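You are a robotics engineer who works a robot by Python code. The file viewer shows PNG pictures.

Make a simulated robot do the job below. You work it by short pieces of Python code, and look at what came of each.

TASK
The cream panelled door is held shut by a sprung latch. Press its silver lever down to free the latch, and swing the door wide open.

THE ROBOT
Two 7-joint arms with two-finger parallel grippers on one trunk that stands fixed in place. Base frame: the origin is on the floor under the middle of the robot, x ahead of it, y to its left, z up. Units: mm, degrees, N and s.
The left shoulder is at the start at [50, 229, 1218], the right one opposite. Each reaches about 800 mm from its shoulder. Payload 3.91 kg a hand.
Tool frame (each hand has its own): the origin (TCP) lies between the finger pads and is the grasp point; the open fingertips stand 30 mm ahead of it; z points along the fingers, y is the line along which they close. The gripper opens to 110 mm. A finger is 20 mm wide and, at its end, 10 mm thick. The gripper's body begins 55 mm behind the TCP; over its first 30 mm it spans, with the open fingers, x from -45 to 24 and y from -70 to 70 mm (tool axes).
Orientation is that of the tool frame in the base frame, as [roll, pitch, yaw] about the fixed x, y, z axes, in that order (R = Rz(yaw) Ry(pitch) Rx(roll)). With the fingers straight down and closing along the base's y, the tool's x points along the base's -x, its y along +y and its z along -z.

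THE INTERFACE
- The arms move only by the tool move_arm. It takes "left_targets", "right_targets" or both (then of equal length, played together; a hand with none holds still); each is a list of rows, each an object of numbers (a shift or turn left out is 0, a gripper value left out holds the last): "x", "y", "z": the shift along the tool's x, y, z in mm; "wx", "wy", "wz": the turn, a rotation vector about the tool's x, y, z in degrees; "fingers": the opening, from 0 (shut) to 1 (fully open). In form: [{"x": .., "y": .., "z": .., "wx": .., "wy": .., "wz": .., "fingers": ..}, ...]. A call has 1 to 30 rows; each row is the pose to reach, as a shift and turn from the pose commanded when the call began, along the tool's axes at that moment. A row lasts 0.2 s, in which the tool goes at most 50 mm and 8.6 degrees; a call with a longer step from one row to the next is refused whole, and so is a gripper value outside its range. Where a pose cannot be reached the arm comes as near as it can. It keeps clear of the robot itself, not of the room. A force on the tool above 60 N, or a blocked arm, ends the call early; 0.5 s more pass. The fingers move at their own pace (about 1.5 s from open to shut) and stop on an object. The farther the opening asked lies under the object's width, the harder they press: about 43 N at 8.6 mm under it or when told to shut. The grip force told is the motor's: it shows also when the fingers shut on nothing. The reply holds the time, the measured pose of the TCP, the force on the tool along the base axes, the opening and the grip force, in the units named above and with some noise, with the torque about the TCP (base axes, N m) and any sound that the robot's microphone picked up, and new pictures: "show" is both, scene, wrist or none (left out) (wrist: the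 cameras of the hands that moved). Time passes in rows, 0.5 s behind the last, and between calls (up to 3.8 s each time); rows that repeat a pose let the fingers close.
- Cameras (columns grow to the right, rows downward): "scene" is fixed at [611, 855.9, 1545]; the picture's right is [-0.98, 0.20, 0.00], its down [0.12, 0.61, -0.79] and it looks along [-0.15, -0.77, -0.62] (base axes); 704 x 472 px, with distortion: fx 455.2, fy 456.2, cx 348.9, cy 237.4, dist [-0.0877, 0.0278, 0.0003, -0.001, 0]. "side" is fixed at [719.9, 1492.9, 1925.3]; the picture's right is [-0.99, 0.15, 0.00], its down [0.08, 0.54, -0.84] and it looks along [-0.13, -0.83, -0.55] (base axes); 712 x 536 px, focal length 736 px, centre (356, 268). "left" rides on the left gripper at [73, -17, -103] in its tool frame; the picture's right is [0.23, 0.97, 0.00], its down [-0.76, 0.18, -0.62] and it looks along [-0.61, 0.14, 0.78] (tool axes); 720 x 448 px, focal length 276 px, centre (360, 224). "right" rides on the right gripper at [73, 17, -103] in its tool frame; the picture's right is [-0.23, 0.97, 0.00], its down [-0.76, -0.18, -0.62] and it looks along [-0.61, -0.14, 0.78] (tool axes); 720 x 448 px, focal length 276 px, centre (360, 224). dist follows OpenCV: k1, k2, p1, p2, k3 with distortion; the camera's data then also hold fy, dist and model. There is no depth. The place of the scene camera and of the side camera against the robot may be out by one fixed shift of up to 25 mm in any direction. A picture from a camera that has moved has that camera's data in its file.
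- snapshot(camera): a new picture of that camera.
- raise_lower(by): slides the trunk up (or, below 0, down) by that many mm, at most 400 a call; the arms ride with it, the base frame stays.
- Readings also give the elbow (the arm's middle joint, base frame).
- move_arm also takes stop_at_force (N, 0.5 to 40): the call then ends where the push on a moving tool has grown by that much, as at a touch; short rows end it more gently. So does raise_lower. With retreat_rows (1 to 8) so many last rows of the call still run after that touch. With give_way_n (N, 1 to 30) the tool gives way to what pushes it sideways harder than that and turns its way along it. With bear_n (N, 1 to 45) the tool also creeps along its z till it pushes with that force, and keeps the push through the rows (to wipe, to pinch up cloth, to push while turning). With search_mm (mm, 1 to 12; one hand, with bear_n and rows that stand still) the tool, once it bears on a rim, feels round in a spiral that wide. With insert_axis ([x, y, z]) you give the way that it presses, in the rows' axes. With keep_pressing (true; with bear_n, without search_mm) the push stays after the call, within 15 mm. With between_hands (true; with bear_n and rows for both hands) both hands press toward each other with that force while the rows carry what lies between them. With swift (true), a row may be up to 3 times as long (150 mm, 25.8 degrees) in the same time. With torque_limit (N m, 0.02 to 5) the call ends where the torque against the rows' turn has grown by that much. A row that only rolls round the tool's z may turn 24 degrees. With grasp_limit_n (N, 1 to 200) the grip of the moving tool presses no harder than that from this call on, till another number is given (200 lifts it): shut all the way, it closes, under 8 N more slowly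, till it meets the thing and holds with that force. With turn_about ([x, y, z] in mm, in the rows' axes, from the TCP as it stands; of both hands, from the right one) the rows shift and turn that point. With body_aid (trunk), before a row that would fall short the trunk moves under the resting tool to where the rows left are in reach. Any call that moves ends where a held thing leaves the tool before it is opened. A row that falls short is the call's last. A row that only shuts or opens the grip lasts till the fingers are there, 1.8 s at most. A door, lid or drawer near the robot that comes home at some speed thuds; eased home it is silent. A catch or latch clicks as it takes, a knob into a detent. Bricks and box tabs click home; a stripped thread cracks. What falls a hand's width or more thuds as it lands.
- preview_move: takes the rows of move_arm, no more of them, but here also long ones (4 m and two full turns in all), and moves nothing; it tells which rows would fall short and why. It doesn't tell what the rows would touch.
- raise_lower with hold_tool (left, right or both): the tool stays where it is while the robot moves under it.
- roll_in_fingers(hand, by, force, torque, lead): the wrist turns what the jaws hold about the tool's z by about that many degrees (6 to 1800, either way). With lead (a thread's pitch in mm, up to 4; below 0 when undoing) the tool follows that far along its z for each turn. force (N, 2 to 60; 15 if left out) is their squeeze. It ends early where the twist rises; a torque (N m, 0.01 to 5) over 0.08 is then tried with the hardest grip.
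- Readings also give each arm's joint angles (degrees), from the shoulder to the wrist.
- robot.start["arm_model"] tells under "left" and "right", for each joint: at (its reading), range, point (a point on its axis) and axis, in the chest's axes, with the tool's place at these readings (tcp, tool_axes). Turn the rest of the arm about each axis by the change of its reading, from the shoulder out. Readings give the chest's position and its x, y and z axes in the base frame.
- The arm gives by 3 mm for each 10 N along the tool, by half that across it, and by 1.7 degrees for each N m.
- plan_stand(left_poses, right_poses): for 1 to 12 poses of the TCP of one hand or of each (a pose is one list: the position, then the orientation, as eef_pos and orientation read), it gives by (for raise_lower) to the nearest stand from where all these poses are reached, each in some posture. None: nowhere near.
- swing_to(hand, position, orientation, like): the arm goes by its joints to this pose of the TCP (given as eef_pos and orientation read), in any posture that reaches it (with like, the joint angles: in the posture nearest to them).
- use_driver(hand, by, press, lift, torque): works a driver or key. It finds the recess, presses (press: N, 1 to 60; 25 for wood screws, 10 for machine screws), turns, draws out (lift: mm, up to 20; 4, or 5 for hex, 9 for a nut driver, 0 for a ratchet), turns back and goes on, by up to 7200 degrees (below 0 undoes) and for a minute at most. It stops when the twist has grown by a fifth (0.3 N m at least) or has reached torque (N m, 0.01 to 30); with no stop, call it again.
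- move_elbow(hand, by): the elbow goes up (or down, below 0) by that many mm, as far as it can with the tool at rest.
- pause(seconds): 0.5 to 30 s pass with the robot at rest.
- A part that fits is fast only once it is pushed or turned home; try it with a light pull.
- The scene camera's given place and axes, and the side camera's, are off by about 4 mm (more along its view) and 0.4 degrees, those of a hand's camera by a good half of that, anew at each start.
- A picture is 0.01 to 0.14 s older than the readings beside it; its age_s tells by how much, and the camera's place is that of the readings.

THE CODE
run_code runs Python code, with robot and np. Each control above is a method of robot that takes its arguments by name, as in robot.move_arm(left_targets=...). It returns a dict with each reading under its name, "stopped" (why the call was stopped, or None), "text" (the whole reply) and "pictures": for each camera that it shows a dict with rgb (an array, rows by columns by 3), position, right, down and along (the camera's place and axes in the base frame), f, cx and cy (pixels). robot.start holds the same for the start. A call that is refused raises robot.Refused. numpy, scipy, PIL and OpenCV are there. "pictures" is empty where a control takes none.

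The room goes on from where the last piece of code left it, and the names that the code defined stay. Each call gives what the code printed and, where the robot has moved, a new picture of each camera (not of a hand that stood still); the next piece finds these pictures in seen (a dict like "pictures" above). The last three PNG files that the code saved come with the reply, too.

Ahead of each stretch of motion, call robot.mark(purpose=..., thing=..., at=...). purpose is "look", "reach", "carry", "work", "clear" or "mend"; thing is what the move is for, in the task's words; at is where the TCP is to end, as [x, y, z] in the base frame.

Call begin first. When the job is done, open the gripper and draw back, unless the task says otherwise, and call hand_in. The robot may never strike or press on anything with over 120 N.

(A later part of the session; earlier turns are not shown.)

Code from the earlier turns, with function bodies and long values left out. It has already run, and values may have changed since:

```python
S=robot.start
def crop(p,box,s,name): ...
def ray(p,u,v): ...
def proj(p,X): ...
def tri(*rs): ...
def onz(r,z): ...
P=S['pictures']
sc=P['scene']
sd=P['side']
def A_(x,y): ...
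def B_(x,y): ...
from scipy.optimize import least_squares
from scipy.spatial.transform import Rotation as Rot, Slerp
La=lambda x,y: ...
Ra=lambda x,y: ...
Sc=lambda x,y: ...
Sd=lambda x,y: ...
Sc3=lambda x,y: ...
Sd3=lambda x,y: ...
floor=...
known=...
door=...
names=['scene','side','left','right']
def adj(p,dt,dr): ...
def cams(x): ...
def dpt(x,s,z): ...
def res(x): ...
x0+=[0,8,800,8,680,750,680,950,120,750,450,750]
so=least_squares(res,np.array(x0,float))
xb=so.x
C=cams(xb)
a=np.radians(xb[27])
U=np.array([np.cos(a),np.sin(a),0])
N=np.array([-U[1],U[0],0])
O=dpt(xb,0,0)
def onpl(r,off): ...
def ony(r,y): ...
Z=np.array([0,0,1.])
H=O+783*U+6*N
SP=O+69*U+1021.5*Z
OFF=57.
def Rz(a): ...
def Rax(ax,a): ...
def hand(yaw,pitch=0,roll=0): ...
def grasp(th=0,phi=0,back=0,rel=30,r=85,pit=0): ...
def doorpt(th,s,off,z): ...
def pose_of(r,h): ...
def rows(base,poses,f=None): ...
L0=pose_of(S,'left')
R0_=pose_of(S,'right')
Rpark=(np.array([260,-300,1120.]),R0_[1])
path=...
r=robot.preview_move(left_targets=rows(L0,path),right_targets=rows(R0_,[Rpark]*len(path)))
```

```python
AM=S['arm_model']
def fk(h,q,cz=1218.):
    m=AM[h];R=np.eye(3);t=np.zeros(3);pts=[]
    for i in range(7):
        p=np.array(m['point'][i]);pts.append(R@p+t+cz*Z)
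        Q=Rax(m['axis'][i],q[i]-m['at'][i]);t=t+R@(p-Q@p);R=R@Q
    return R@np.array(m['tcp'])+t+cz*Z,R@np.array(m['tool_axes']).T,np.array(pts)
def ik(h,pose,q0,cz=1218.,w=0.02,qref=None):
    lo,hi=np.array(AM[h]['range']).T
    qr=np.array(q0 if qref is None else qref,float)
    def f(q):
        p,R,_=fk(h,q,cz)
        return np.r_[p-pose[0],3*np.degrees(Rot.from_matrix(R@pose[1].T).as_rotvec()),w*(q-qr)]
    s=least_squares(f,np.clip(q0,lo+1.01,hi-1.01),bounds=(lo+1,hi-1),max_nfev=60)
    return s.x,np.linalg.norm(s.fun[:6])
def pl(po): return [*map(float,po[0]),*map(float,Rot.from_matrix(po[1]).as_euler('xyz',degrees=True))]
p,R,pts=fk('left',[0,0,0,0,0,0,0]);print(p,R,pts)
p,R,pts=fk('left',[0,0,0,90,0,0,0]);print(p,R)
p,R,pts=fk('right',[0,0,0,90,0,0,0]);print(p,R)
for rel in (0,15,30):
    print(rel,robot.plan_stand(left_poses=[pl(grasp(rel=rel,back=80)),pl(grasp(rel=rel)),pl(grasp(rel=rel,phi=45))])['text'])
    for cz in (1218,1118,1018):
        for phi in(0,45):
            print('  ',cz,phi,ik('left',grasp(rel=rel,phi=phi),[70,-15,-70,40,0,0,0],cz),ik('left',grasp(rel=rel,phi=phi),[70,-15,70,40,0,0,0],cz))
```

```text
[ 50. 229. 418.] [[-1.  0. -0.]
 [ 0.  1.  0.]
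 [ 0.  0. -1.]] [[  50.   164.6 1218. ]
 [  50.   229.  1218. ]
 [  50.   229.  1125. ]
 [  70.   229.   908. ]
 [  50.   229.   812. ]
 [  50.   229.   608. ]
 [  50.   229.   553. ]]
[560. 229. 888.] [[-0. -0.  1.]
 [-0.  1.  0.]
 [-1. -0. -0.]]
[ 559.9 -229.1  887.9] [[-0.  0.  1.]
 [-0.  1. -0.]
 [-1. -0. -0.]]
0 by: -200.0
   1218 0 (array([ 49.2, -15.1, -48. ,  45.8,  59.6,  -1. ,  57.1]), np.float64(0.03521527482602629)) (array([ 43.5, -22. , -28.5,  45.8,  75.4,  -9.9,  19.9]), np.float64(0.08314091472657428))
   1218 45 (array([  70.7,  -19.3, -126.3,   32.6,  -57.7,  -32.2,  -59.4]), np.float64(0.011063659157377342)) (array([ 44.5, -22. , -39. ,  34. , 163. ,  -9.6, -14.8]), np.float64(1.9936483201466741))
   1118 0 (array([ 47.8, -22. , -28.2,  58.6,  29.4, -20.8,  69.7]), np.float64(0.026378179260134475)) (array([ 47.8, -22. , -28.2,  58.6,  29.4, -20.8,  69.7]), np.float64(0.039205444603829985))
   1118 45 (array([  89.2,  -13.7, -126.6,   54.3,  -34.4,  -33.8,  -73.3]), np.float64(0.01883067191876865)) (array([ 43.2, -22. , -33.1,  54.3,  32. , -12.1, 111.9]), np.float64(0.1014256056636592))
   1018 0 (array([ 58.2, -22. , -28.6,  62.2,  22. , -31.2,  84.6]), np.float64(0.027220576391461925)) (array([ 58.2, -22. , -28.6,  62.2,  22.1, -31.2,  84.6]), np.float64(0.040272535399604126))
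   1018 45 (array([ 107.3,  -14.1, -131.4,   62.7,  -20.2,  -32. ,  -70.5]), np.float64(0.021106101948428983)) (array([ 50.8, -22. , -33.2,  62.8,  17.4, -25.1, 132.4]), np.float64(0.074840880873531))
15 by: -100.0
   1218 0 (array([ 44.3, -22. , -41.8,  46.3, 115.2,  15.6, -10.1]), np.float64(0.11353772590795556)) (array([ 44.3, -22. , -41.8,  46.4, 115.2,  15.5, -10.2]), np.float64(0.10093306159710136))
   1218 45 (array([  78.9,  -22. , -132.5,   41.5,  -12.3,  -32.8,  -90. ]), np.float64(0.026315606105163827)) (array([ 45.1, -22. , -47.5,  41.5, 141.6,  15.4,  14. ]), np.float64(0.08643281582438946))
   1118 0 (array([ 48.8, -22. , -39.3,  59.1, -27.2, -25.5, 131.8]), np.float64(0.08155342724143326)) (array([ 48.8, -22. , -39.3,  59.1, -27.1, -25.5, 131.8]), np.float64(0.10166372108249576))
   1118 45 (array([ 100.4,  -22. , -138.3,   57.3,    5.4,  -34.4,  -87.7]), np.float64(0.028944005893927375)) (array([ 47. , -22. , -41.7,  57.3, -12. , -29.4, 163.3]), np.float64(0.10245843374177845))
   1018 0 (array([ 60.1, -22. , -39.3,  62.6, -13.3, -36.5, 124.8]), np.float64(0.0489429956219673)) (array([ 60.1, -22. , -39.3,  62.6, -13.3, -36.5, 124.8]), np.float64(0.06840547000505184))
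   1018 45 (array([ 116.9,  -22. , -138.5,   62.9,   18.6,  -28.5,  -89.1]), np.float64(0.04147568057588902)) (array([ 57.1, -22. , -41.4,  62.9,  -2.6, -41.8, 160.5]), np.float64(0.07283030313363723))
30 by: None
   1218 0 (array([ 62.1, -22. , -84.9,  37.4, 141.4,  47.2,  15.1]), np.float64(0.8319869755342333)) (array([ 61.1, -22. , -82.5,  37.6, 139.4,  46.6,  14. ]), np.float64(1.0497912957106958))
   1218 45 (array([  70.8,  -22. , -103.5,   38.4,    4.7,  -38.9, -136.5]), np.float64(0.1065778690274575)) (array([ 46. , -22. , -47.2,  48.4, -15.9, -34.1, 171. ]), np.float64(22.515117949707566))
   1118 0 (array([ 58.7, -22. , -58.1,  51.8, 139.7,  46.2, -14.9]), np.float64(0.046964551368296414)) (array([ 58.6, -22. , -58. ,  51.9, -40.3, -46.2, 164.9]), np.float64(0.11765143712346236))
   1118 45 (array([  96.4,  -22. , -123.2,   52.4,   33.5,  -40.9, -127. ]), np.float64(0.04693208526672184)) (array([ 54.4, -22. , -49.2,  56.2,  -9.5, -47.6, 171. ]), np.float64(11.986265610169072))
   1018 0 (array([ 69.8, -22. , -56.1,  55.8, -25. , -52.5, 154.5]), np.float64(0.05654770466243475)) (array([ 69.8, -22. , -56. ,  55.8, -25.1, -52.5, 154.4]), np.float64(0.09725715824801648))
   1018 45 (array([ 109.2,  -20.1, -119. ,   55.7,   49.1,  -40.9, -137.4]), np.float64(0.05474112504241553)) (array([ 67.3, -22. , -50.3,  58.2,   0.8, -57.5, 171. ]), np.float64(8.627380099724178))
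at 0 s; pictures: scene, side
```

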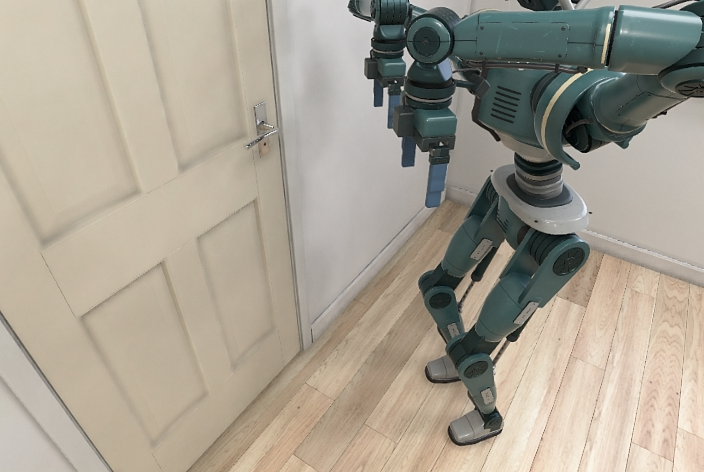

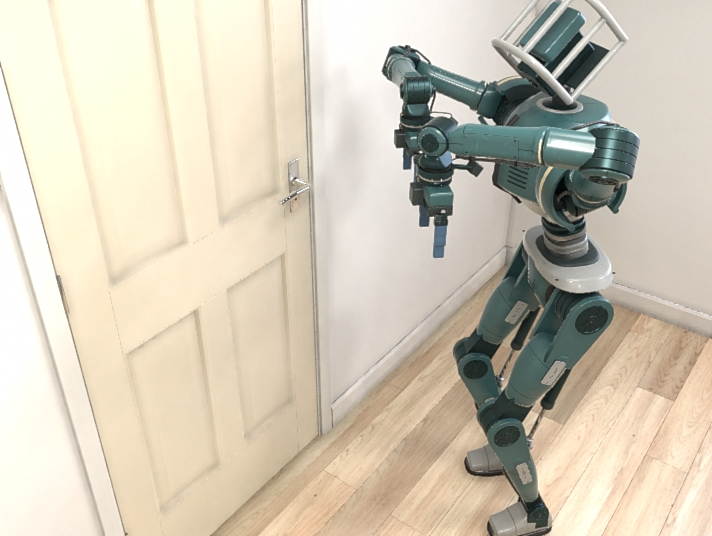

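```python
def seg_dist_door(a,b,th,T=42):
    # min horizontal distance of segment a-b to the door slab at angle th
    D=Rz(-th);u=D@U;n=D@N;o=doorpt(th,0,0,0);best=1e9
    for t in np.linspace(0,1,21):
        X=a+(b-a)*t-o;s=X@u;d=X@n
        best=min(best,np.hypot(max(-s,0,s-785),max(d,0,-T-d)))
    return best
def interp(a,b,n):
    sl=Slerp([0,1],Rot.from_matrix([a[1],b[1]]))
    return [(a[0]+(b[0]-a[0])*t,sl(t).as_matrix()) for t in np.linspace(0,1,n+1)[1:]]
def sim(h,q,start,path,ths,n=6):
    q=np.array(q,float);cur=start
    for po,th in zip(path,ths):
        for x in interp(cur,po,n): q,e=ik(h,x,q,w=.05)
        cur=po;pts=fk(h,q)[2]
        print('th',th,'tcp',po[0],'q',q.round(),'err %.1f'%e,'elb',pts[3].round(),'wr',pts[5].round(),'clr %.0f'%seg_dist_door(pts[3],pts[5],th))
def tip(th,s,off,z,R): return doorpt(th,s,off,z)-30*R[:,2],R
for rel,pit in((35,0),(40,-20)):
    g=lambda *a,**k:grasp(*a,rel=rel,pit=pit,**k)
    path=[g(back=90),g(),g(0,22),g(0,45),g(4,45),g(9,0),g(18),g(18,back=60),(np.array([385,-90,1080.]),hand(-5,25)),(np.array([365,-220,1140.]),hand(30,20)),tip(18,40,-70,1160,hand(48,15)),tip(30,40,-48,1160,hand(58,10)),tip(45,40,-46,1160,hand(70,5)),tip(55,40,-44,1160,hand(75,5)),tip(60,40,-44,1160,hand(78,5)),tip(63,40,-44,1160,hand(78,5)),tip(66,40,-44,1160,hand(78,5))]
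    ths=[0,0,0,0,4,9,18,18,18,18,18,30,45,55,60,63,66]
    Lpark=(np.array([235,370,1190.]),L0[1])
    print(robot.preview_move(right_targets=rows(R0_,path),left_targets=rows(L0,[Lpark]*len(path)))['text'])
    sim('right',S['right_joint angles'],R0_,path,ths)
```

```text
right hand would fall short: row 1, 2, 3, 4, 10, 11, 12, 13, 14, 15, 16, 17 (row 1: joint 3, 5 at its end (1 is at the shoulder); short by 28.0 mm and 11.0 degrees; no clear posture reaches the last pose from here; with body_aid the robot looks for a place from which the rows are in reach)
th 0 tcp [ 550.7 -187.1 1021.5] q [ 106.   14. -146.  110. -163.   95. -125.] err 35.0 elb [ 346. -291. 1288.] wr [ 372. -114. 1046.] clr 234
th 0 tcp [ 639.5 -202.2 1021.5] q [ 104.   14. -146.   91. -163.   78. -130.] err 36.6 elb [ 349. -291. 1277.] wr [ 463. -131. 1049.] clr 217
th 0 tcp [ 635.1 -206.6  989.7] q [ 104.   17. -146.   92. -163.   69. -150.] err 16.6 elb [ 345. -310. 1272.] wr [ 461. -152. 1043.] clr 208
th 0 tcp [ 622.  -219.9  961.4] q [ 103.   20. -146.   93. -159.   65. -171.] err 3.8 elb [ 342. -323. 1266.] wr [ 455. -166. 1036.] clr 203
th 4 tcp [ 593.2 -184.2  961.4] q [ 103.   14. -144.   96. -151.   73. -170.] err 0.0 elb [ 350. -293. 1269.] wr [ 433. -118. 1038.] clr 175
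th 9 tcp [ 581.  -122.3 1021.5] q [ 100.    5. -143.   97. -163.   97. -127.] err 0.0 elb [ 358. -244. 1257.] wr [ 401.  -61. 1022.] clr 133
th 18 tcp [ 535.7  -34.2 1021.5] q [  94.   -9. -133.   87. -151.  111. -133.] err 0.0 elb [ 354. -167. 1225.] wr [ 367.   54. 1022.] clr 70
th 18 tcp [ 482.6   -6.3 1021.5] q [  99.  -20. -138.   92. -136.  114. -122.] err 0.0 elb [ 336. -112. 1250.] wr [ 314.   82. 1022.] clr 99
th 18 tcp [ 385.  -90. 1080.] q [ 122.    9. -128.  143. -139.   97. -124.] err 0.0 elb [ 319. -264. 1369.] wr [ 213.  -75. 1160.] clr 144
th 18 tcp [ 365. -220. 1140.] q [ 139.   71. -146.  143. -163.   34. -171.] err 86.1 elb [ 135. -519. 1291.] wr [ 278. -268. 1207.] clr 182
th 18 tcp [ 473.4 -220.9 1167.8] q [ 140.   68. -146.  122. -163.   -1. -171.] err 62.1 elb [ 144. -512. 1305.] wr [ 367. -324. 1229.] clr 153
th 30 tcp [ 400.   -64.3 1165.2] q [ 135.   54. -132.  139. -163.   16. -171.] err 39.9 elb [ 196. -472. 1345.] wr [ 298. -207. 1246.] clr 180
th 45 tcp [ 365.   124.9 1162.6] q [ 111.   22. -106.  127. -163.   31. -171.] err 43.0 elb [ 327. -327. 1319.] wr [ 295.  -40. 1234.] clr 201
th 55 tcp [ 369.3  255.9 1162.6] q [ 108.   -1. -104.  103. -163.   25. -171.] err 37.2 elb [ 346. -204. 1309.] wr [ 317.   84. 1226.] clr 210
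th 60 tcp [ 380.2  319.8 1162.6] q [ 107.  -12. -104.   87. -163.   16. -171.] err 33.9 elb [ 338. -146. 1299.] wr [ 338.  144. 1221.] clr 212
th 63 tcp [ 388.5  357.9 1162.6] q [ 105.  -19. -105.   75. -163.   13. -171.] err 30.5 elb [ 328. -110. 1289.] wr [ 347.  181. 1217.] clr 212
th 66 tcp [ 398.8  395.5 1162.6] q [ 103.  -22. -105.   69. -163.    8. -171.] err 34.2 elb [ 324.  -95. 1278.] wr [ 359.  197. 1215.] clr 231
right hand would fall short: row 1, 2, 3, 10, 11, 12, 13, 14, 15, 16, 17 (row 1: joint 3, 5 at its end (1 is at the shoulder); short by 22.0 mm and 8.0 degrees; no clear posture reaches the last pose from here; with body_aid the robot looks for a place from which the rows are in reach)
th 0 tcp [ 552.7 -197.8 1045.1] q [ 118.   26. -146.  118. -163.   71. -124.] err 23.7 elb [ 307. -357. 1336.] wr [ 378. -165. 1116.] clr 246
th 0 tcp [ 639.5 -202.2 1021.5] q [ 111.   22. -146.   96. -163.   57. -125.] err 23.0 elb [ 329. -332. 1306.] wr [ 465. -172. 1092.] clr 198
th 0 tcp [ 635.1 -206.6  989.7] q [ 109.   22. -146.   94. -155.   51. -146.] err 0.0 elb [ 331. -334. 1297.] wr [ 471. -178. 1082.] clr 191
th 0 tcp [ 622.  -219.9  961.4] q [ 108.   18. -146.   90. -136.   54. -171.] err 9.6 elb [ 339. -314. 1292.] wr [ 481. -161. 1076.] clr 196
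th 4 tcp [ 593.2 -184.2  961.4] q [ 109.   12. -145.   93. -127.   60. -170.] err 0.0 elb [ 344. -282. 1302.] wr [ 464. -115. 1083.] clr 171
th 9 tcp [ 581.  -122.3 1021.5] q [ 104.   15. -137.  104. -161.   81. -123.] err 0.0 elb [ 347. -295. 1279.] wr [ 402.  -84. 1071.] clr 130
th 18 tcp [ 535.7  -34.2 1021.5] q [  99.   -1. -127.   97. -147.   99. -124.] err 0.0 elb [ 358. -208. 1253.] wr [ 364.   31. 1071.] clr 66
th 18 tcp [ 481.6  -13.5 1037.2] q [ 100.   -4. -123.  105. -144.  108. -121.] err 0.0 elb [ 356. -191. 1259.] wr [ 310.   52. 1087.] clr 75
th 18 tcp [ 385.  -90. 1080.] q [ 115.   14. -124.  143. -143.  102. -130.] err 0.0 elb [ 331. -288. 1337.] wr [ 213.  -75. 1160.] clr 145
th 18 tcp [ 365. -220. 1140.] q [ 139.   71. -146.  143. -163.   34. -171.] err 86.1 elb [ 135. -519. 1291.] wr [ 278. -268. 1207.] clr 182
th 18 tcp [ 473.4 -220.9 1167.8] q [ 140.   68. -146.  122. -163.   -1. -171.] err 62.1 elb [ 144. -512. 1305.] wr [ 367. -324. 1229.] clr 153
th 30 tcp [ 400.   -64.3 1165.2] q [ 135.   54. -132.  139. -163.   16. -171.] err 39.9 elb [ 196. -472. 1345.] wr [ 298. -207. 1246.] clr 180
th 45 tcp [ 365.   124.9 1162.6] q [ 111.   22. -106.  127. -163.   31. -171.] err 43.0 elb [ 327. -327. 1319.] wr [ 295.  -40. 1234.] clr 201
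th 55 tcp [ 369.3  255.9 1162.6] q [ 108.   -1. -104.  103. -163.   25. -171.] err 37.2 elb [ 346. -204. 1309.] wr [ 317.   84. 1226.] clr 210
th 60 tcp [ 380.2  319.8 1162.6] q [ 107.  -12. -104.   87. -163.   16. -171.] err 33.9 elb [ 338. -146. 1299.] wr [ 338.  144. 1221.] clr 212
th 63 tcp [ 388.5  357.9 1162.6] q [ 105.  -19. -105.   75. -163.   13. -171.] err 30.5 elb [ 328. -110. 1289.] wr [ 347.  181. 1217.] clr 212
th 66 tcp [ 398.8  395.5 1162.6] q [ 103.  -22. -105.   69. -163.    8. -171.] err 34.2 elb [ 324.  -95. 1278.] wr [ 359.  197. 1215.] clr 231
at 0 s; pictures: scene, side
```

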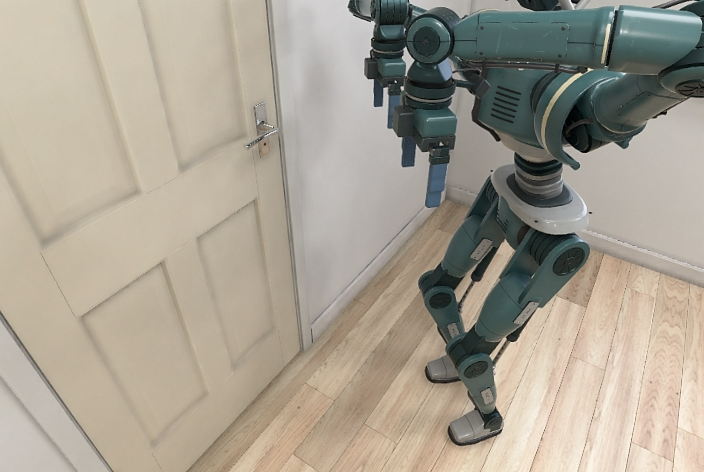

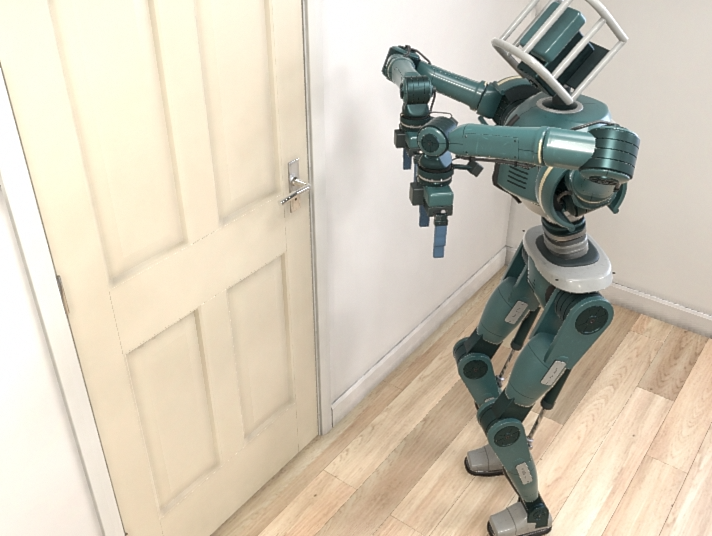

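```python
F=Rz(180)
def hu(*a,**k): return hand(*a,**k)@F
def mk(rel,pit,r=85):
    def g(*a,**k):
        p,R=grasp(*a,rel=rel,pit=pit,r=r,**k);return p,R@F
    return g
for rel,pit in((30,0),(35,0)):
    g=mk(rel,pit)
    qp,e=ik('right',g(back=90),[15,20,-35,100,-55,-35,-60],w=.05);print(qp,e)
    path=[g(),g(0,22),g(0,45),g(4,45),g(9,0),g(17),g(17,back=55),(np.array([400,-90,1060.]),hu(-5,-10)),(np.array([375,-220,1110.]),hu(28,-25)),tip(17,40,-70,1150,hu(48,-25)),tip(30,40,-48,1150,hu(58,-25)),tip(45,40,-46,1150,hu(70,-15)),tip(55,40,-44,1150,hu(78,-10)),tip(60,40,-44,1150,hu(82,-10)),tip(63,40,-44,1150,hu(82,-10))]
    ths=[0,0,0,4,9,17,17,17,17,17,30,45,55,60,63]
    sim('right',qp,g(back=90),path,ths)
    print([robot.plan_stand(right_poses=[pl(x)])['text'] for x in path])
    q0=np.array(S['right_joint angles'])
    for t in np.linspace(0,1,7):
        p,R,pts=fk('right',q0+(qp-q0)*t);print('  swing',p,(p+30*R[:,2]-O)@N,pts[3],pts[5])
```

```text
[  56.5   38.6  -87.8  109.   -31.5  -87.  -171. ] 0.2290014713337357
th 0 tcp [ 639.5 -202.2 1021.5] q [  61.   35.  -86.   91.  -28.  -72. -168.] err 0.0 elb [ 283. -390. 1091.] wr [ 456. -154. 1022.] clr 210
th 0 tcp [ 635.1 -206.6  989.7] q [  83.   31. -117.   91.   -3.  -76. -171.] err 0.0 elb [ 321. -375. 1177.] wr [ 456. -153. 1025.] clr 202
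th 0 tcp [ 622.  -219.9  961.4] q [ 101.   17. -146.   91.   24.  -70. -171.] err 2.4 elb [ 347. -309. 1259.] wr [ 457. -152. 1027.] clr 209
th 4 tcp [ 593.2 -184.2  961.4] q [ 101.   12. -143.   94.   31.  -79. -170.] err 0.0 elb [ 354. -280. 1259.] wr [ 434. -105. 1029.] clr 177
th 9 tcp [ 581.  -122.3 1021.5] q [  95.    8. -135.   94.   14. -102. -135.] err 0.0 elb [ 359. -258. 1229.] wr [ 407.  -46. 1022.] clr 129
th 17 tcp [ 540.   -44.3 1021.5] q [  90.   -6. -128.   85.   25. -114. -137.] err 0.0 elb [ 357. -181. 1206.] wr [ 378.   55. 1022.] clr 74
th 17 tcp [ 493.2  -15.4 1021.5] q [  99.  -19. -138.   88.   46. -114. -123.] err 0.0 elb [ 337. -115. 1247.] wr [ 332.   84. 1021.] clr 108
th 17 tcp [ 400.  -90. 1060.] q [ 120.  -22. -146.  132.   45. -114.  -95.] err 31.4 elb [ 303. -103. 1347.] wr [ 211.  -49. 1065.] clr 144
th 17 tcp [ 375. -220. 1110.] q [  94.   76. -146.  136.  -90.  -73. -128.] err 0.1 elb [ 137. -527. 1208.] wr [ 223. -301. 1030.] clr 247
th 17 tcp [ 481.8 -230.4 1137.3] q [ 106.   67. -143.  111. -102.  -62.  -86.] err 0.0 elb [ 182. -509. 1240.] wr [ 367. -358. 1057.] clr 176
th 30 tcp [ 401.2  -62.3 1137.3] q [  96.   48. -134.  127.  -86.  -63. -114.] err 0.0 elb [ 266. -452. 1228.] wr [ 310. -208. 1057.] clr 177
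th 45 tcp [ 365.3  125.8 1142.2] q [  96.   17. -122.  121.  -59.  -55. -128.] err 0.0 elb [ 350. -305. 1239.] wr [ 302.  -47. 1093.] clr 206
th 55 tcp [ 370.9  255.9 1144.8] q [  96.   -3. -115.   99.  -54.  -42. -120.] err 0.0 elb [ 358. -197. 1243.] wr [ 332.   73. 1112.] clr 218
th 60 tcp [ 382.3  319.8 1144.8] q [  93.  -13. -113.   82.  -65.  -35. -107.] err 0.0 elb [ 348. -143. 1227.] wr [ 356.  135. 1112.] clr 217
th 63 tcp [ 390.6  357.9 1144.8] q [  92.  -20. -113.   71.  -69.  -32. -101.] err 0.0 elb [ 336. -107. 1218.] wr [ 365.  173. 1112.] clr 216
['by: -100.0', 'by: 0.0', 'by: 0.0', 'by: 0.0', 'by: 0.0', 'by: 0.0', 'by: 0.0', 'by: -300.0', 'by: 0.0', 'by: 0.0', 'by: 0.0', 'by: 0.0', 'by: 0.0', 'by: 0.0', 'by: 0.0']
  swing [ 349.   -49.3 1158.1] 371.04948126507253 [ 322.4 -346.5 1310.1] [ 349.   -49.5 1348.1]
  swing [ 338.2   36.8 1142.4] 454.30773384482916 [ 328.7 -357.  1267.2] [ 375.   -61.9 1300.5]
  swing [ 362.8   94.  1166.3] 484.05612426826866 [ 328.  -367.4 1224.5] [ 392.9  -74.8 1248. ]
  swing [ 430.3   99.5 1188.8] 435.41676234115096 [ 320.5 -377.6 1183.2] [ 401.6  -88.3 1192.1]
  swing [ 513.8   45.5 1173. ] 324.1984991712148 [ 306.8 -387.6 1144.4] [ 400.6 -102.2 1134.6]
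  swing [ 567.   -56.7 1109.3] 197.5320552505083 [ 287.2 -397.4 1109.1] [ 389.6 -116.5 1077. ]
  swing [ 552.4 -179.4 1021.4] 108.9203074638503 [ 262.8 -406.9 1078.1] [ 368.6 -131.3 1021.4]
[  53.9   43.   -85.1  111.3  -33.6  -79.4 -171. ] 0.23987407037606676
th 0 tcp [ 639.5 -202.2 1021.5] q [  59.   38.  -83.   92.  -30.  -66. -168.] err 0.0 elb [ 272. -402. 1087.] wr [ 452. -170. 1022.] clr 206
th 0 tcp [ 635.1 -206.6  989.7] q [  84.   34. -117.   93.   -4.  -70. -171.] err 0.0 elb [ 314. -389. 1181.] wr [ 453. -169. 1030.] clr 198
th 0 tcp [ 622.  -219.9  961.4] q [ 103.   20. -146.   93.   21.  -65. -171.] err 3.8 elb [ 342. -323. 1266.] wr [ 455. -166. 1036.] clr 203
th 4 tcp [ 593.2 -184.2  961.4] q [ 103.   14. -144.   96.   29.  -73. -170.] err 0.0 elb [ 350. -293. 1269.] wr [ 433. -118. 1038.] clr 175
th 9 tcp [ 581.  -122.3 1021.5] q [  95.   10. -135.   97.    9.  -99. -135.] err 0.0 elb [ 357. -272. 1232.] wr [ 401.  -61. 1022.] clr 128
th 17 tcp [ 540.   -44.3 1021.5] q [  90.   -3. -128.   89.   19. -112. -139.] err 0.0 elb [ 359. -198. 1204.] wr [ 370.   41. 1022.] clr 71
th 17 tcp [ 490.9  -19.6 1021.5] q [  99.  -16. -137.   94.   40. -114. -124.] err 0.0 elb [ 343. -131. 1248.] wr [ 321.   66. 1021.] clr 96
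th 17 tcp [ 400.  -90. 1060.] q [ 120.  -22. -146.  132.   45. -114.  -95.] err 31.4 elb [ 303. -103. 1347.] wr [ 211.  -49. 1065.] clr 144
th 17 tcp [ 375. -220. 1110.] q [  94.   76. -146.  136.  -90.  -73. -128.] err 0.1 elb [ 137. -527. 1208.] wr [ 223. -301. 1030.] clr 247
th 17 tcp [ 481.8 -230.4 1137.3] q [ 106.   67. -143.  111. -102.  -62.  -86.] err 0.0 elb [ 182. -509. 1240.] wr [ 367. -358. 1057.] clr 176
th 30 tcp [ 401.2  -62.3 1137.3] q [  96.   48. -134.  127.  -86.  -63. -114.] err 0.0 elb [ 266. -452. 1228.] wr [ 310. -208. 1057.] clr 177
th 45 tcp [ 365.3  125.8 1142.2] q [  96.   17. -122.  121.  -59.  -55. -128.] err 0.0 elb [ 350. -305. 1239.] wr [ 302.  -47. 1093.] clr 206
th 55 tcp [ 370.9  255.9 1144.8] q [  96.   -3. -115.   99.  -54.  -42. -120.] err 0.0 elb [ 358. -197. 1243.] wr [ 332.   73. 1112.] clr 218
th 60 tcp [ 382.3  319.8 1144.8] q [  93.  -13. -113.   82.  -65.  -35. -107.] err 0.0 elb [ 348. -143. 1227.] wr [ 356.  135. 1112.] clr 217
th 63 tcp [ 390.6  357.9 1144.8] q [  92.  -20. -113.   71.  -69.  -32. -101.] err 0.0 elb [ 336. -107. 1218.] wr [ 365.  173. 1112.] clr 216
['by: -100.0', 'by: 0.0', 'by: 0.0', 'by: 0.0', 'by: 0.0', 'by: 0.0', 'by: 0.0', 'by: -300.0', 'by: 0.0', 'by: 0.0', 'by: 0.0', 'by: 0.0', 'by: 0.0', 'by: 0.0', 'by: 0.0']
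  swing [ 349.   -49.3 1158.1] 371.04948126507253 [ 322.4 -346.5 1310.1] [ 349.   -49.5 1348.1]
  swing [ 338.6   30.4 1140.8] 449.287519294379 [ 327.4 -360.6 1264.9] [ 375.3  -66.  1300.3]
  swing [ 361.5   83.4 1161.1] 477.43733630544386 [ 324.5 -374.4 1220.6] [ 393.   -83.  1247.4]
  swing [ 424.9   87.8 1181.5] 431.6546580019589 [ 314.  -387.9 1178.4] [ 401.  -100.4 1191.1]
  swing [ 505.    35.7 1166.9] 325.0120110731855 [ 296.6 -400.9 1139.7] [ 398.8 -118.3 1133.4]
  swing [ 559.1  -64.1 1106.9] 199.83309513945068 [ 273.2 -413.6 1105.8] [ 386.3 -136.6 1076.1]
  swing [ 550.8 -187.1 1021.4] 106.10915992734947 [ 245.1 -425.7 1077.6] [ 363.5 -155.2 1021.3]
at 0 s; pictures: scene, side
```

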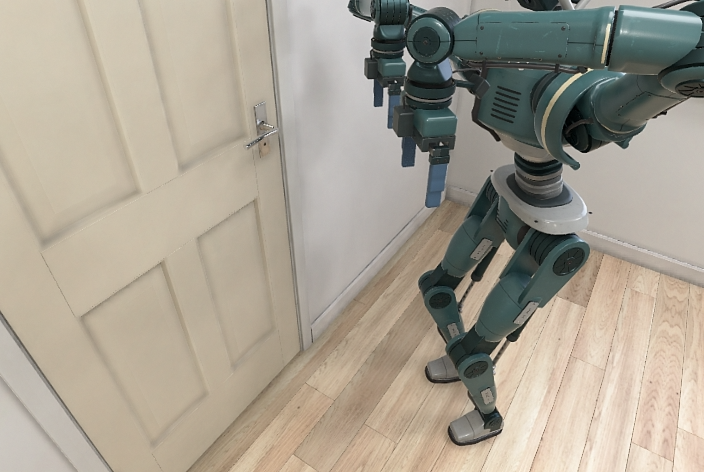

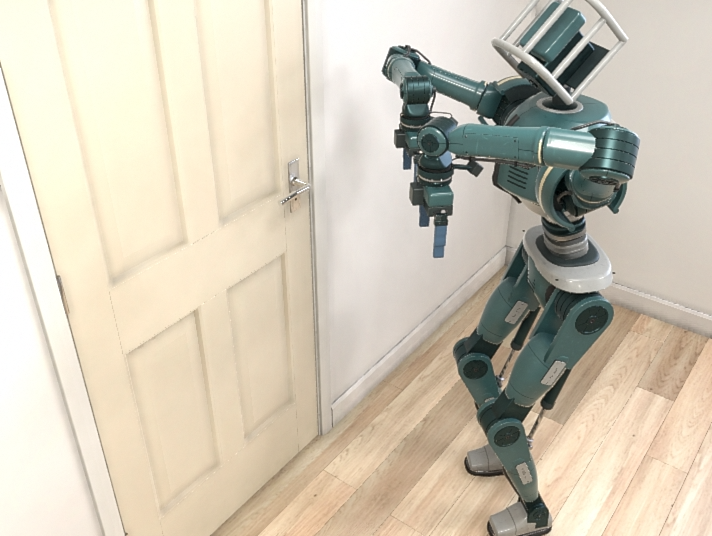

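```python
def g(*a,**k): return grasp(*a,rel=38,pit=0,r=85,**k)
T1=19
qp,e=ik('right',g(back=90),[20,15,-40,100,-55,-45,-10],w=.05);print(qp,e)
path=[g(),g(0,22),g(0,45),g(4,45),g(9,0),g(T1),(doorpt(T1,80,78,1021),hand(-20)),(doorpt(T1,0,75,1030),hand(-5,-8)),(doorpt(T1,-52,35,1060),hand(10,-20)),(doorpt(T1,-58,-20,1090),hand(22,-28)),(doorpt(T1,-42,-72,1115),hand(35,-30)),tip(T1,35,-65,1140,hand(45,-28)),tip(30,35,-50,1140,hand(56,-25)),tip(45,35,-46,1140,hand(70,-15)),tip(55,35,-44,1140,hand(78,-10)),tip(60,35,-44,1140,hand(82,-10)),tip(63,35,-44,1140,hand(82,-10))]
ths=[0,0,0,4,9]+[T1]*7+[30,45,55,60,63]
sim('right',qp,g(back=90),path,ths)
print([robot.plan_stand(right_poses=[pl(x)])['text'] for x in path])
q0=np.array(S['right_joint angles'])
for t in np.linspace(0,1,7):
    p,R,pts=fk('right',q0+(qp-q0)*t);print('  swing',p,(p+30*R[:,2]-O)@N,pts[3],pts[5])
def hl(yaw,pitch,roll=0): return hand(yaw,pitch,90+roll)   # camera below / toward the robot
print(hl(0,90))
lp=[(np.array([240,350,1190.]),hl(15,90)),(np.array([310,325,1200.]),hl(25,70)),tip(60,35,-60,1190,hl(35,55)),tip(66,35,-48,1190,hl(40,45)),tip(72,35,-48,1190,hl(42,35)),tip(80,35,-48,1190,hl(44,28)),tip(90,35,-48,1190,hl(44,20))]
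print(robot.preview_move(left_targets=rows(L0,lp))['text'])
sim('left',S['left_joint angles'],L0,lp,[50,60,60,66,72,80,90])
```

```text
[ 15.9  27.9 -36.4 112.3 -43.8 -52.2 -20.7] 0.04369531454788749
th 0 tcp [ 639.5 -202.2 1021.5] q [ 28.  23. -36.  93. -41. -43. -19.] err 0.0 elb [ 202. -341.  971.] wr [ 451. -180. 1021.] clr 207
th 0 tcp [ 635.1 -206.6  989.7] q [ 34.  28. -44.  94. -23. -55. -41.] err 0.0 elb [ 218. -362.  993.] wr [ 452. -178. 1033.] clr 207
th 0 tcp [ 622.  -219.9  961.4] q [ 39.  30. -49.  94. -10. -68. -61.] err 0.0 elb [ 233. -371. 1011.] wr [ 457. -173. 1044.] clr 207
th 4 tcp [ 593.2 -184.2  961.4] q [ 37.  25. -51.  97. -16. -78. -58.] err 0.0 elb [ 233. -347.  997.] wr [ 432. -126. 1044.] clr 200
th 9 tcp [ 581.  -122.3 1021.5] q [ 30.  16. -51.  98. -50. -70. -15.] err 0.0 elb [ 213. -301.  963.] wr [ 398.  -71. 1021.] clr 190
th 19 tcp [ 531.5  -24.  1021.5] q [ 30.  -3. -58.  88. -64. -88. -16.] err 0.0 elb [ 215. -196.  957.] wr [ 360.   58. 1021.] clr 151
th 19 tcp [ 455.9  -38.  1021. ] q [ 22.   5. -64. 107. -67. -90. -21.] err 0.0 elb [ 172. -240.  933.] wr [ 277.   27. 1021.] clr 194
th 19 tcp [ 385.5  -76.2 1030. ] q [ 15.  26. -72. 126. -73. -82. -14.] err 0.0 elb [ 132. -347.  943.] wr [ 198.  -60. 1004.] clr 234
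th 19 tcp [ 356.7 -135.1 1060. ] q [ 16.  51. -74. 136. -84. -70.   9.] err 0.0 elb [ 112. -458. 1017.] wr [ 181. -166.  995.] clr 239
th 19 tcp [ 375.7 -187.1 1090. ] q [ 21.  68. -72. 134. -94. -63.  38.] err 0.0 elb [ 104. -510. 1097.] wr [ 220. -250. 1001.] clr 225
th 19 tcp [ 413.1 -226.6 1115. ] q [  30.   77.  -69.  125. -105.  -55.   70.] err 0.0 elb [  99. -527. 1146.] wr [ 278. -321. 1020.] clr 212
th 19 tcp [ 460.3 -204.8 1125.9] q [  39.   71.  -68.  116. -115.  -45.   89.] err 0.0 elb [ 131. -516. 1131.] wr [ 342. -323. 1037.] clr 172
th 30 tcp [ 396.1  -65.  1127.3] q [  37.   56.  -69.  128. -106.  -30.   67.] err 0.0 elb [ 169. -477. 1073.] wr [ 300. -208. 1047.] clr 180
th 45 tcp [ 360.3  125.7 1132.2] q [ 57.  26. -86. 121. -55. -24.  21.] err 0.0 elb [ 292. -347. 1063.] wr [ 297.  -47. 1083.] clr 207
th 55 tcp [ 365.9  256.7 1134.8] q [ 66.   3. -89.  99. -46. -18.  21.] err 0.0 elb [ 334. -227. 1093.] wr [ 327.   74. 1102.] clr 218
th 60 tcp [ 377.5  321.1 1134.8] q [ 60.  -9. -81.  82. -54.  -4.  22.] err 0.0 elb [ 313. -161. 1068.] wr [ 351.  136. 1102.] clr 217
th 63 tcp [ 385.8  359.4 1134.8] q [ 55. -18. -74.  70. -58.   2.  18.] err 0.0 elb [ 291. -115. 1059.] wr [ 360.  174. 1102.] clr 216
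['by: 0.0', 'by: 0.0', 'by: 0.0', 'by: 0.0', 'by: 0.0', 'by: 0.0', 'by: 0.0', 'by: 0.0', 'by: 0.0', 'by: 0.0', 'by: 0.0', 'by: 0.0', 'by: 0.0', 'by: 0.0', 'by: 0.0', 'by: 0.0', 'by: 0.0']
  swing [ 349.   -49.3 1158.1] 371.04948126507253 [ 322.4 -346.5 1310.1] [ 349.   -49.5 1348.1]
  swing [ 321.9   42.  1151.1] 470.7797067684269 [ 336.  -348.6 1237.2] [ 368.8  -57.8 1305.9]
  swing [ 328.7   97.7 1192.3] 513.824303337844 [ 330.4 -351.1 1163.4] [ 385.   -71.3 1258.7]
  swing [ 387.5   98.1 1234.5] 468.9733811645758 [ 305.8 -353.8 1093.7] [ 395.3  -89.6 1205.6]
  swing [ 477.3   39.4 1228.1] 349.94682323894233 [ 264.2 -356.9 1033. ] [ 396.8 -112.4 1146.9]
  swing [ 548.4  -65.6 1150.9] 207.77876297797303 [ 208.3 -360.2  985.2] [ 386.3 -139.2 1084.4]
  swing [ 550.1 -191.7 1021.5] 104.27752453422669 [ 142.1 -363.8  953.7] [ 361.4 -169.6 1021.4]
[[-1. -0.  0.]
 [-0.  1.  0.]
 [-0. -0. -1.]]
every row is in reach
th 50 tcp [ 240.  350. 1190.] q [  39.  105.   -6.  134.  -57.  105. -123.] err 0.2 elb [  15.  529. 1293.] wr [ 240.  350. 1380.] clr 127
th 60 tcp [ 310.  325. 1200.] q [  15.  118.   14.  136.  -69.   83. -108.] err 0.0 elb [  30.  501. 1366.] wr [ 251.  298. 1379.] clr 116
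th 60 tcp [ 363.4  325.  1214.6] q [  4. 130.  20. 134. -82.  74. -90.] err 0.0 elb [  56.  462. 1423.] wr [ 274.  262. 1370.] clr 123
th 66 tcp [ 382.7  409.1 1211.2] q [  13.  123.    3.  133. -101.   74.  -92.] err 0.0 elb [  33.  489. 1387.] wr [ 280.  323. 1346.] clr 148
th 72 tcp [ 406.9  480.3 1207.2] q [  18.  119.  -12.  129. -120.   68.  -92.] err 0.0 elb [  22.  502. 1363.] wr [ 291.  376. 1316.] clr 177
th 80 tcp [ 452.8  572.  1204.1] q [  14.  113.  -16.  113. -132.   58.  -96.] err 0.0 elb [  41.  516. 1337.] wr [ 332.  455. 1293.] clr 197
th 90 tcp [ 527.6  677.2 1200.3] q [ -19.  111.    5.   84. -141.   40.  -95.] err 0.0 elb [ 106.  517. 1321.] wr [ 399.  553. 1265.] clr 213
at 0 s; pictures: scene, side
```

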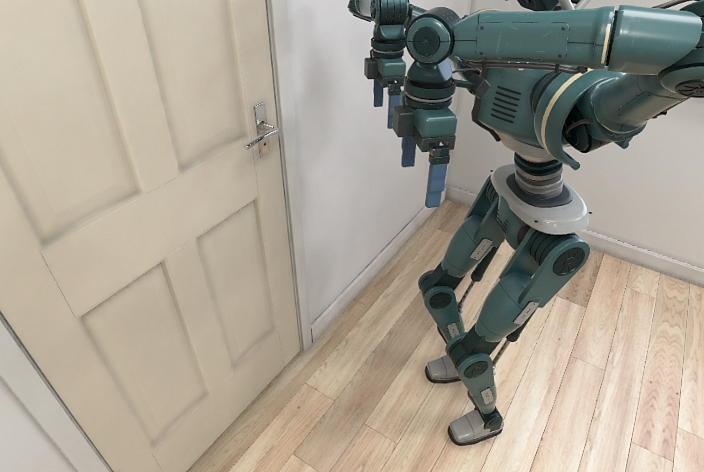

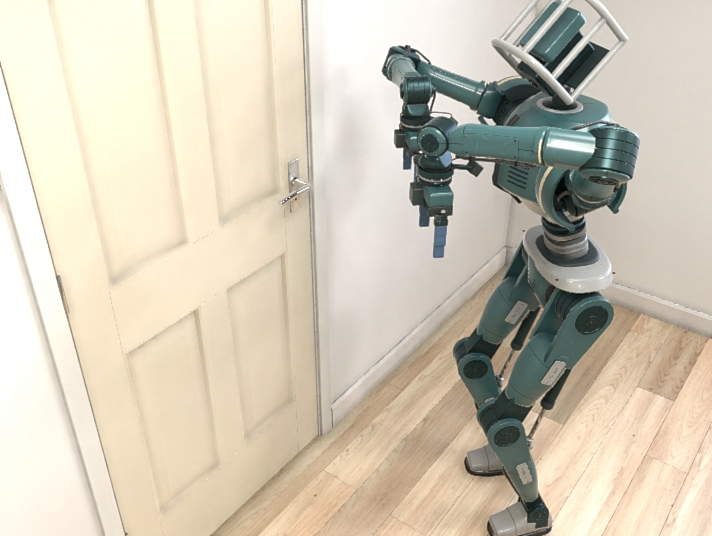

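```python
Lpark=(np.array([240,360,1190.]),hl(15,90))
for rel,pit in((38,-25),(38,-35),(38,-45),(30,-35),(30,-45),(20,-45),(45,-35)):
    gg=lambda *a,**k:grasp(*a,rel=rel,pit=pit,**k)
    path=[gg(back=90),gg(),gg(0,22),gg(0,35),gg(0,45),gg(4,45),gg(9,0),gg(T1),(doorpt(T1,80,80,1040),hand(-10,30,20)),(doorpt(T1,-30,60,1100),hand(10,35,40)),(doorpt(T1,-58,-20,1170),hand(30,40,50)),(doorpt(T1,-35,-72,1200),hand(45,40,50)),tip(T1,35,-65,1190,hand(55,40,50)),tip(30,35,-50,1190,hand(65,40,50)),tip(45,35,-46,1190,hand(75,30,50)),tip(55,35,-44,1190,hand(80,20,50)),tip(60,35,-44,1190,hand(82,15,50))]
    print(rel,pit,robot.preview_move(right_targets=rows(R0_,path),left_targets=rows(L0,[Lpark]*len(path)))['text'])
    if (rel,pit) in((38,-35),(30,-45)): sim('right',S['right_joint angles'],R0_,path,[0,0,0,0,0,4,9]+[T1]*6+[30,45,55,60])
```

```text
38 -25 right hand would fall short: row 1, 2, 5, 10, 11, 12, 13, 14, 15 (row 1: joint 3, 5 at its end (1 is at the shoulder); short by 9.0 mm and 3.0 degrees; another posture of the arm reaches the last pose; with body_aid the robot looks for a place from which the rows are in reach)
38 -35 right hand would fall short: row 5, 6, 10, 11, 12, 13, 14, 15 (row 5: joint 3, 7 at its end (1 is at the shoulder); short by 10.0 mm and 9.0 degrees; another posture of the arm reaches the last pose; with body_aid the robot looks for a place from which the rows are in reach)
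th 0 tcp [ 559.2 -200.7 1062.2] q [ 103.   48. -120.  118. -161.   62. -145.] err 0.0 elb [ 266. -449. 1258.] wr [ 390. -198. 1148.] clr 231
th 0 tcp [ 639.5 -202.2 1021.5] q [  96.   39. -119.   97. -163.   50. -145.] err 0.0 elb [ 301. -412. 1236.] wr [ 470. -199. 1107.] clr 175
th 0 tcp [ 635.1 -206.6  989.7] q [ 101.   31. -126.   90. -138.   54. -167.] err 0.0 elb [ 322. -373. 1259.] wr [ 494. -175. 1113.] clr 175
th 0 tcp [ 628.7 -213.1  972.7] q [ 111.   17. -146.   85. -118.   47. -171.] err 0.1 elb [ 337. -308. 1308.] wr [ 509. -160. 1110.] clr 180
th 0 tcp [ 622.  -219.9  961.4] q [ 109.   15. -146.   86. -119.   53. -171.] err 19.3 elb [ 342. -299. 1299.] wr [ 500. -149. 1092.] clr 193
th 4 tcp [ 593.2 -184.2  961.4] q [ 111.    9. -146.   87. -109.   57. -171.] err 6.1 elb [ 344. -266. 1311.] wr [ 489. -107. 1101.] clr 172
th 9 tcp [ 581.  -122.3 1021.5] q [ 111.   16. -137.  105. -149.   68. -118.] err 0.0 elb [ 338. -300. 1311.] wr [ 414.  -93. 1107.] clr 130
th 19 tcp [ 531.5  -24.  1021.5] q [ 106.   -2. -128.   98. -133.   87. -114.] err 0.0 elb [ 351. -203. 1291.] wr [ 372.   34. 1107.] clr 63
th 19 tcp [ 455.   -36.2 1040. ] q [ 113.    4. -126.  120. -135.   88. -113.] err 0.0 elb [ 340. -233. 1328.] wr [ 293.   -8. 1135.] clr 95
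th 19 tcp [ 365.3 -102.9 1100. ] q [ 128.   26. -121.  143. -128.   75. -112.] err 33.0 elb [ 282. -352. 1384.] wr [ 242. -100. 1224.] clr 168
th 19 tcp [ 375.7 -187.1 1170. ] q [ 162.   67. -146.  143.  -99.   43. -171.] err 12.7 elb [ 106. -510. 1339.] wr [ 265. -257. 1300.] clr 189
th 19 tcp [ 419.4 -223.4 1200. ] q [ 160.   69. -146.  140. -109.   39. -171.] err 56.1 elb [ 108. -514. 1328.] wr [ 282. -270. 1297.] clr 179
th 19 tcp [ 465.8 -204.9 1209.3] q [ 152.   60. -146.  131. -116.   23. -171.] err 71.3 elb [ 141. -493. 1355.] wr [ 329. -269. 1286.] clr 140
th 30 tcp [ 401.6  -63.3 1209.3] q [ 158.   36. -146.  134. -103.    3. -171.] err 32.4 elb [ 162. -403. 1449.] wr [ 309. -185. 1304.] clr 156
th 45 tcp [ 363.5  127.9 1205. ] q [ 140.   14. -122.  119. -160.    3. -106.] err 0.0 elb [ 255. -286. 1445.] wr [ 321.  -31. 1300.] clr 188
th 55 tcp [ 367.2  257.9 1200.3] q [ 121.   -2. -109.   99. -163.   10. -114.] err 0.0 elb [ 319. -199. 1370.] wr [ 336.   82. 1265.] clr 209
th 60 tcp [ 377.5  321.6 1197.8] q [ 111.  -11. -105.   85. -163.    7. -122.] err 0.0 elb [ 332. -151. 1322.] wr [ 352.  140. 1247.] clr 213
38 -45 right hand would fall short: row 4, 5, 6, 10, 11, 12, 13, 14, 15 (row 4: joint 3, 7 at its end (1 is at the shoulder); short by 6.0 mm and 4.0 degrees; another posture of the arm reaches the last pose; with body_aid the robot looks for a place from which the rows are in reach)
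30 -35 right hand would fall short: row 5, 6, 10, 11, 12, 13, 14, 15 (row 5: joint 3, 7 at its end (1 is at the shoulder); short by 13.0 mm and 9.0 degrees; another posture of the arm reaches the last pose; with body_aid the robot looks for a place from which the rows are in reach)
30 -45 right hand would fall short: row 4, 5, 6, 10, 11, 12, 13, 14, 15 (row 4: joint 3, 7 at its end (1 is at the shoulder); short by 8.0 mm and 6.0 degrees; another posture of the arm reaches the last pose; with body_aid the robot looks for a place from which the rows are in reach)
th 0 tcp [ 568.6 -195.4 1076.6] q [ 104.   45. -112.  112. -140.   66. -154.] err 0.0 elb [ 277. -436. 1267.] wr [ 419. -181. 1193.] clr 217
th 0 tcp [ 639.5 -202.2 1021.5] q [  96.   38. -113.   93. -143.   54. -156.] err 0.0 elb [ 306. -404. 1237.] wr [ 490. -188. 1138.] clr 169
th 0 tcp [ 635.1 -206.6  989.7] q [ 104.   25. -128.   83. -119.   57. -171.] err 0.1 elb [ 333. -343. 1275.] wr [ 521. -156. 1133.] clr 173
th 0 tcp [ 628.7 -213.1  972.7] q [ 110.   12. -146.   80. -105.   53. -171.] err 13.1 elb [ 343. -282. 1306.] wr [ 524. -138. 1115.] clr 184
th 0 tcp [ 622.  -219.9  961.4] q [ 108.   10. -146.   80. -107.   60. -171.] err 30.5 elb [ 348. -274. 1295.] wr [ 518. -127. 1095.] clr 197
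th 4 tcp [ 593.2 -184.2  961.4] q [ 109.    5. -146.   80.  -97.   63. -171.] err 17.6 elb [ 348. -243. 1303.] wr [ 509.  -87. 1103.] clr 179
th 9 tcp [ 581.  -122.3 1021.5] q [ 117.   11. -141.  101. -130.   58. -118.] err 0.0 elb [ 330. -275. 1345.] wr [ 436.  -85. 1138.] clr 133
th 19 tcp [ 531.5  -24.  1021.5] q [ 114.   -6. -132.   95. -114.   74. -112.] err 0.0 elb [ 336. -184. 1331.] wr [ 395.   38. 1138.] clr 70
th 19 tcp [ 455.   -36.2 1040. ] q [ 123.   -5. -134.  120. -129.   79. -104.] err 0.0 elb [ 316. -190. 1373.] wr [ 293.   -8. 1135.] clr 108
th 19 tcp [ 365.3 -102.9 1100. ] q [ 141.   17. -132.  143. -127.   63. -102.] err 33.0 elb [ 250. -306. 1443.] wr [ 242. -100. 1224.] clr 175
th 19 tcp [ 375.7 -187.1 1170. ] q [ 162.   67. -146.  143.  -99.   43. -171.] err 12.7 elb [ 106. -510. 1339.] wr [ 265. -257. 1300.] clr 189
th 19 tcp [ 419.4 -223.4 1200. ] q [ 160.   69. -146.  140. -109.   39. -171.] err 56.1 elb [ 108. -514. 1328.] wr [ 282. -270. 1297.] clr 179
th 19 tcp [ 465.8 -204.9 1209.3] q [ 152.   60. -146.  131. -116.   23. -171.] err 71.3 elb [ 141. -493. 1355.] wr [ 329. -269. 1286.] clr 140
th 30 tcp [ 401.6  -63.3 1209.3] q [ 158.   36. -146.  134. -103.    3. -171.] err 32.4 elb [ 162. -403. 1449.] wr [ 309. -185. 1304.] clr 156
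th 45 tcp [ 363.5  127.9 1205. ] q [ 140.   14. -122.  119. -160.    3. -106.] err 0.0 elb [ 255. -286. 1445.] wr [ 321.  -31. 1300.] clr 188
th 55 tcp [ 367.2  257.9 1200.3] q [ 121.   -2. -109.   99. -163.   10. -114.] err 0.0 elb [ 319. -199. 1370.] wr [ 336.   82. 1265.] clr 209
th 60 tcp [ 377.5  321.6 1197.8] q [ 111.  -11. -105.   85. -163.    7. -122.] err 0.0 elb [ 332. -151. 1322.] wr [ 352.  140. 1247.] clr 213
20 -45 right hand would fall short: row 4, 5, 6, 7, 10, 11, 12, 13, 14, 15 (row 4: joint 3, 7 at its end (1 is at the shoulder); short by 13.0 mm and 10.0 degrees; another posture of the arm reaches the last pose; with body_aid the robot looks for a place from which the rows are in reach)
45 -35 right hand would fall short: row 1, 2, 5, 6, 10, 11, 12, 13, 14, 15 (row 1: joint 5 at its end (1 is at the shoulder); short by 7.0 mm and 3.0 degrees; another posture of the arm reaches the last pose; with body_aid the robot looks for a place from which the rows are in reach)
at 0 s; pictures: scene, side
```

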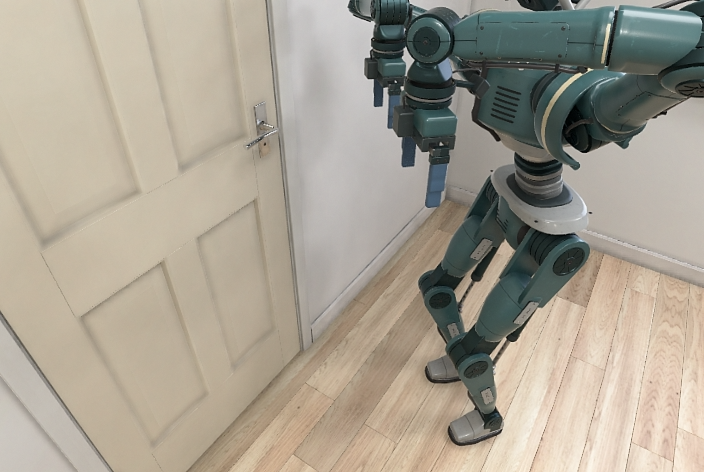

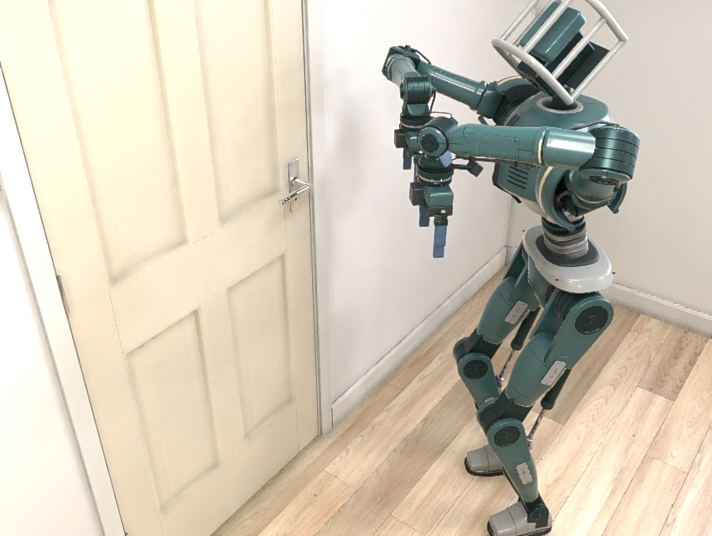

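```python
from scipy.interpolate import CubicSpline, PchipInterpolator
from scipy.spatial.transform import RotationSpline
def ease(n,a=.25):
    t=(np.arange(n)+.5)/n;v=np.minimum(1,np.minimum(t,1-t)/a);c=np.cumsum(v);return c/c[-1]
def smooth(wps,n,a=.25):
    ps=np.array([w[0] for w in wps]);Rs=Rot.from_matrix([w[1] for w in wps])
    d=[max(np.linalg.norm(ps[i+1]-ps[i]),5*np.degrees((Rs[i].inv()*Rs[i+1]).magnitude())) for i in range(len(wps)-1)]
    k=np.r_[0,np.cumsum(d)];k/=k[-1]
    cs=CubicSpline(k,ps,bc_type='natural');rs=RotationSpline(k,Rs)
    return [(cs(t),rs(t).as_matrix()) for t in ease(n,a)]
Lpark=(np.array([235,360,1190.]),hl(0,90))
t=robot.preview_move(left_targets=rows(L0,[Lpark]+lp[1:]))['text'];print(t)
assert 'every row' in t
robot.mark(purpose='clear',thing='cream panelled door',at=list(Lpark[0]))
r=robot.move_arm(left_targets=rows(L0,smooth([L0,Lpark],7),0.0))
print(r['text'])
pre=g(back=90)
robot.mark(purpose='reach',thing='silver lever',at=[float(v) for v in g()[0]])
r=robot.swing_to(hand='right',position=pl(pre)[:3],orientation=pl(pre)[3:],like=[float(v) for v in qp])
print(r['text'])
```

```text
every row is in reach
time: 2.5
left_eef_pos: [233.6, 359.8, 1190.9]
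left_orientation: [-179.9, 0.0, 179.9]
left_force: [-0.2, 0.5, 0.9]
left_ft_torque: [-0.02, -0.02, 0.02]
left_width: 0.2
left_grip_force: 26.0
left_joint angles: [53.2, 101.9, -17.2, 133.2, -58.1, 110.2, -138.2]
left_elbow: [15.1, 531.6, 1267.1]
right_eef_pos: [350.1, -49.2, 1156.7]
right_orientation: [180.0, -0.1, 179.8]
right_force: [-0.6, 0.1, 0.7]
right_ft_torque: [0.04, 0.02, -0.02]
right_width: 109.9
right_grip_force: 0.1
right_joint angles: [108.3, 25.9, -84.4, 112.5, -69.5, 95.9, -91.5]
right_elbow: [320.5, -344.1, 1308.1]
left joints allow a turn about the tool's z of: [30.0, -340.0]
trunk travel left (down, up): [-438.0, 65.0]
chest position: [-0.0, 0.7, 1219.1]
chest axes: [[1.0, 0.0, -0.0001], [0.0, 1.0, 0.0], [0.0001, 0.0, 1.0]]
time: 7.0
left_eef_pos: [233.9, 360.1, 1191.1]
left_orientation: [-179.9, 0.1, -180.0]
left_force: [0.2, 0.1, 0.4]
left_ft_torque: [0.03, -0.02, -0.01]
left_width: 0.2
left_grip_force: 25.7
left_joint angles: [52.8, 102.1, -16.9, 133.1, -58.1, 110.0, -138.4]
left_elbow: [12.4, 531.5, 1267.1]
right_eef_pos: [550.4, -192.0, 1021.2]
right_orientation: [-90.1, 0.1, -96.7]
right_force: [-0.1, 0.0, -0.4]
right_ft_torque: [-0.02, 0.02, -0.03]
right_width: 109.9
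right_grip_force: 0.0
right_joint angles: [58.4, 45.8, -90.6, 112.5, -32.6, -77.2, 12.8]
right_elbow: [247.5, -433.9, 1095.3]
trunk travel left (down, up): [-438.0, 65.0]
chest position: [-0.1, 0.7, 1219.0]
chest axes: [[1.0, 0.0, 0.0], [0.0, 1.0, 0.0], [0.0, 0.0, 1.0]]
at 7 s; pictures: scene, right, left, side
```

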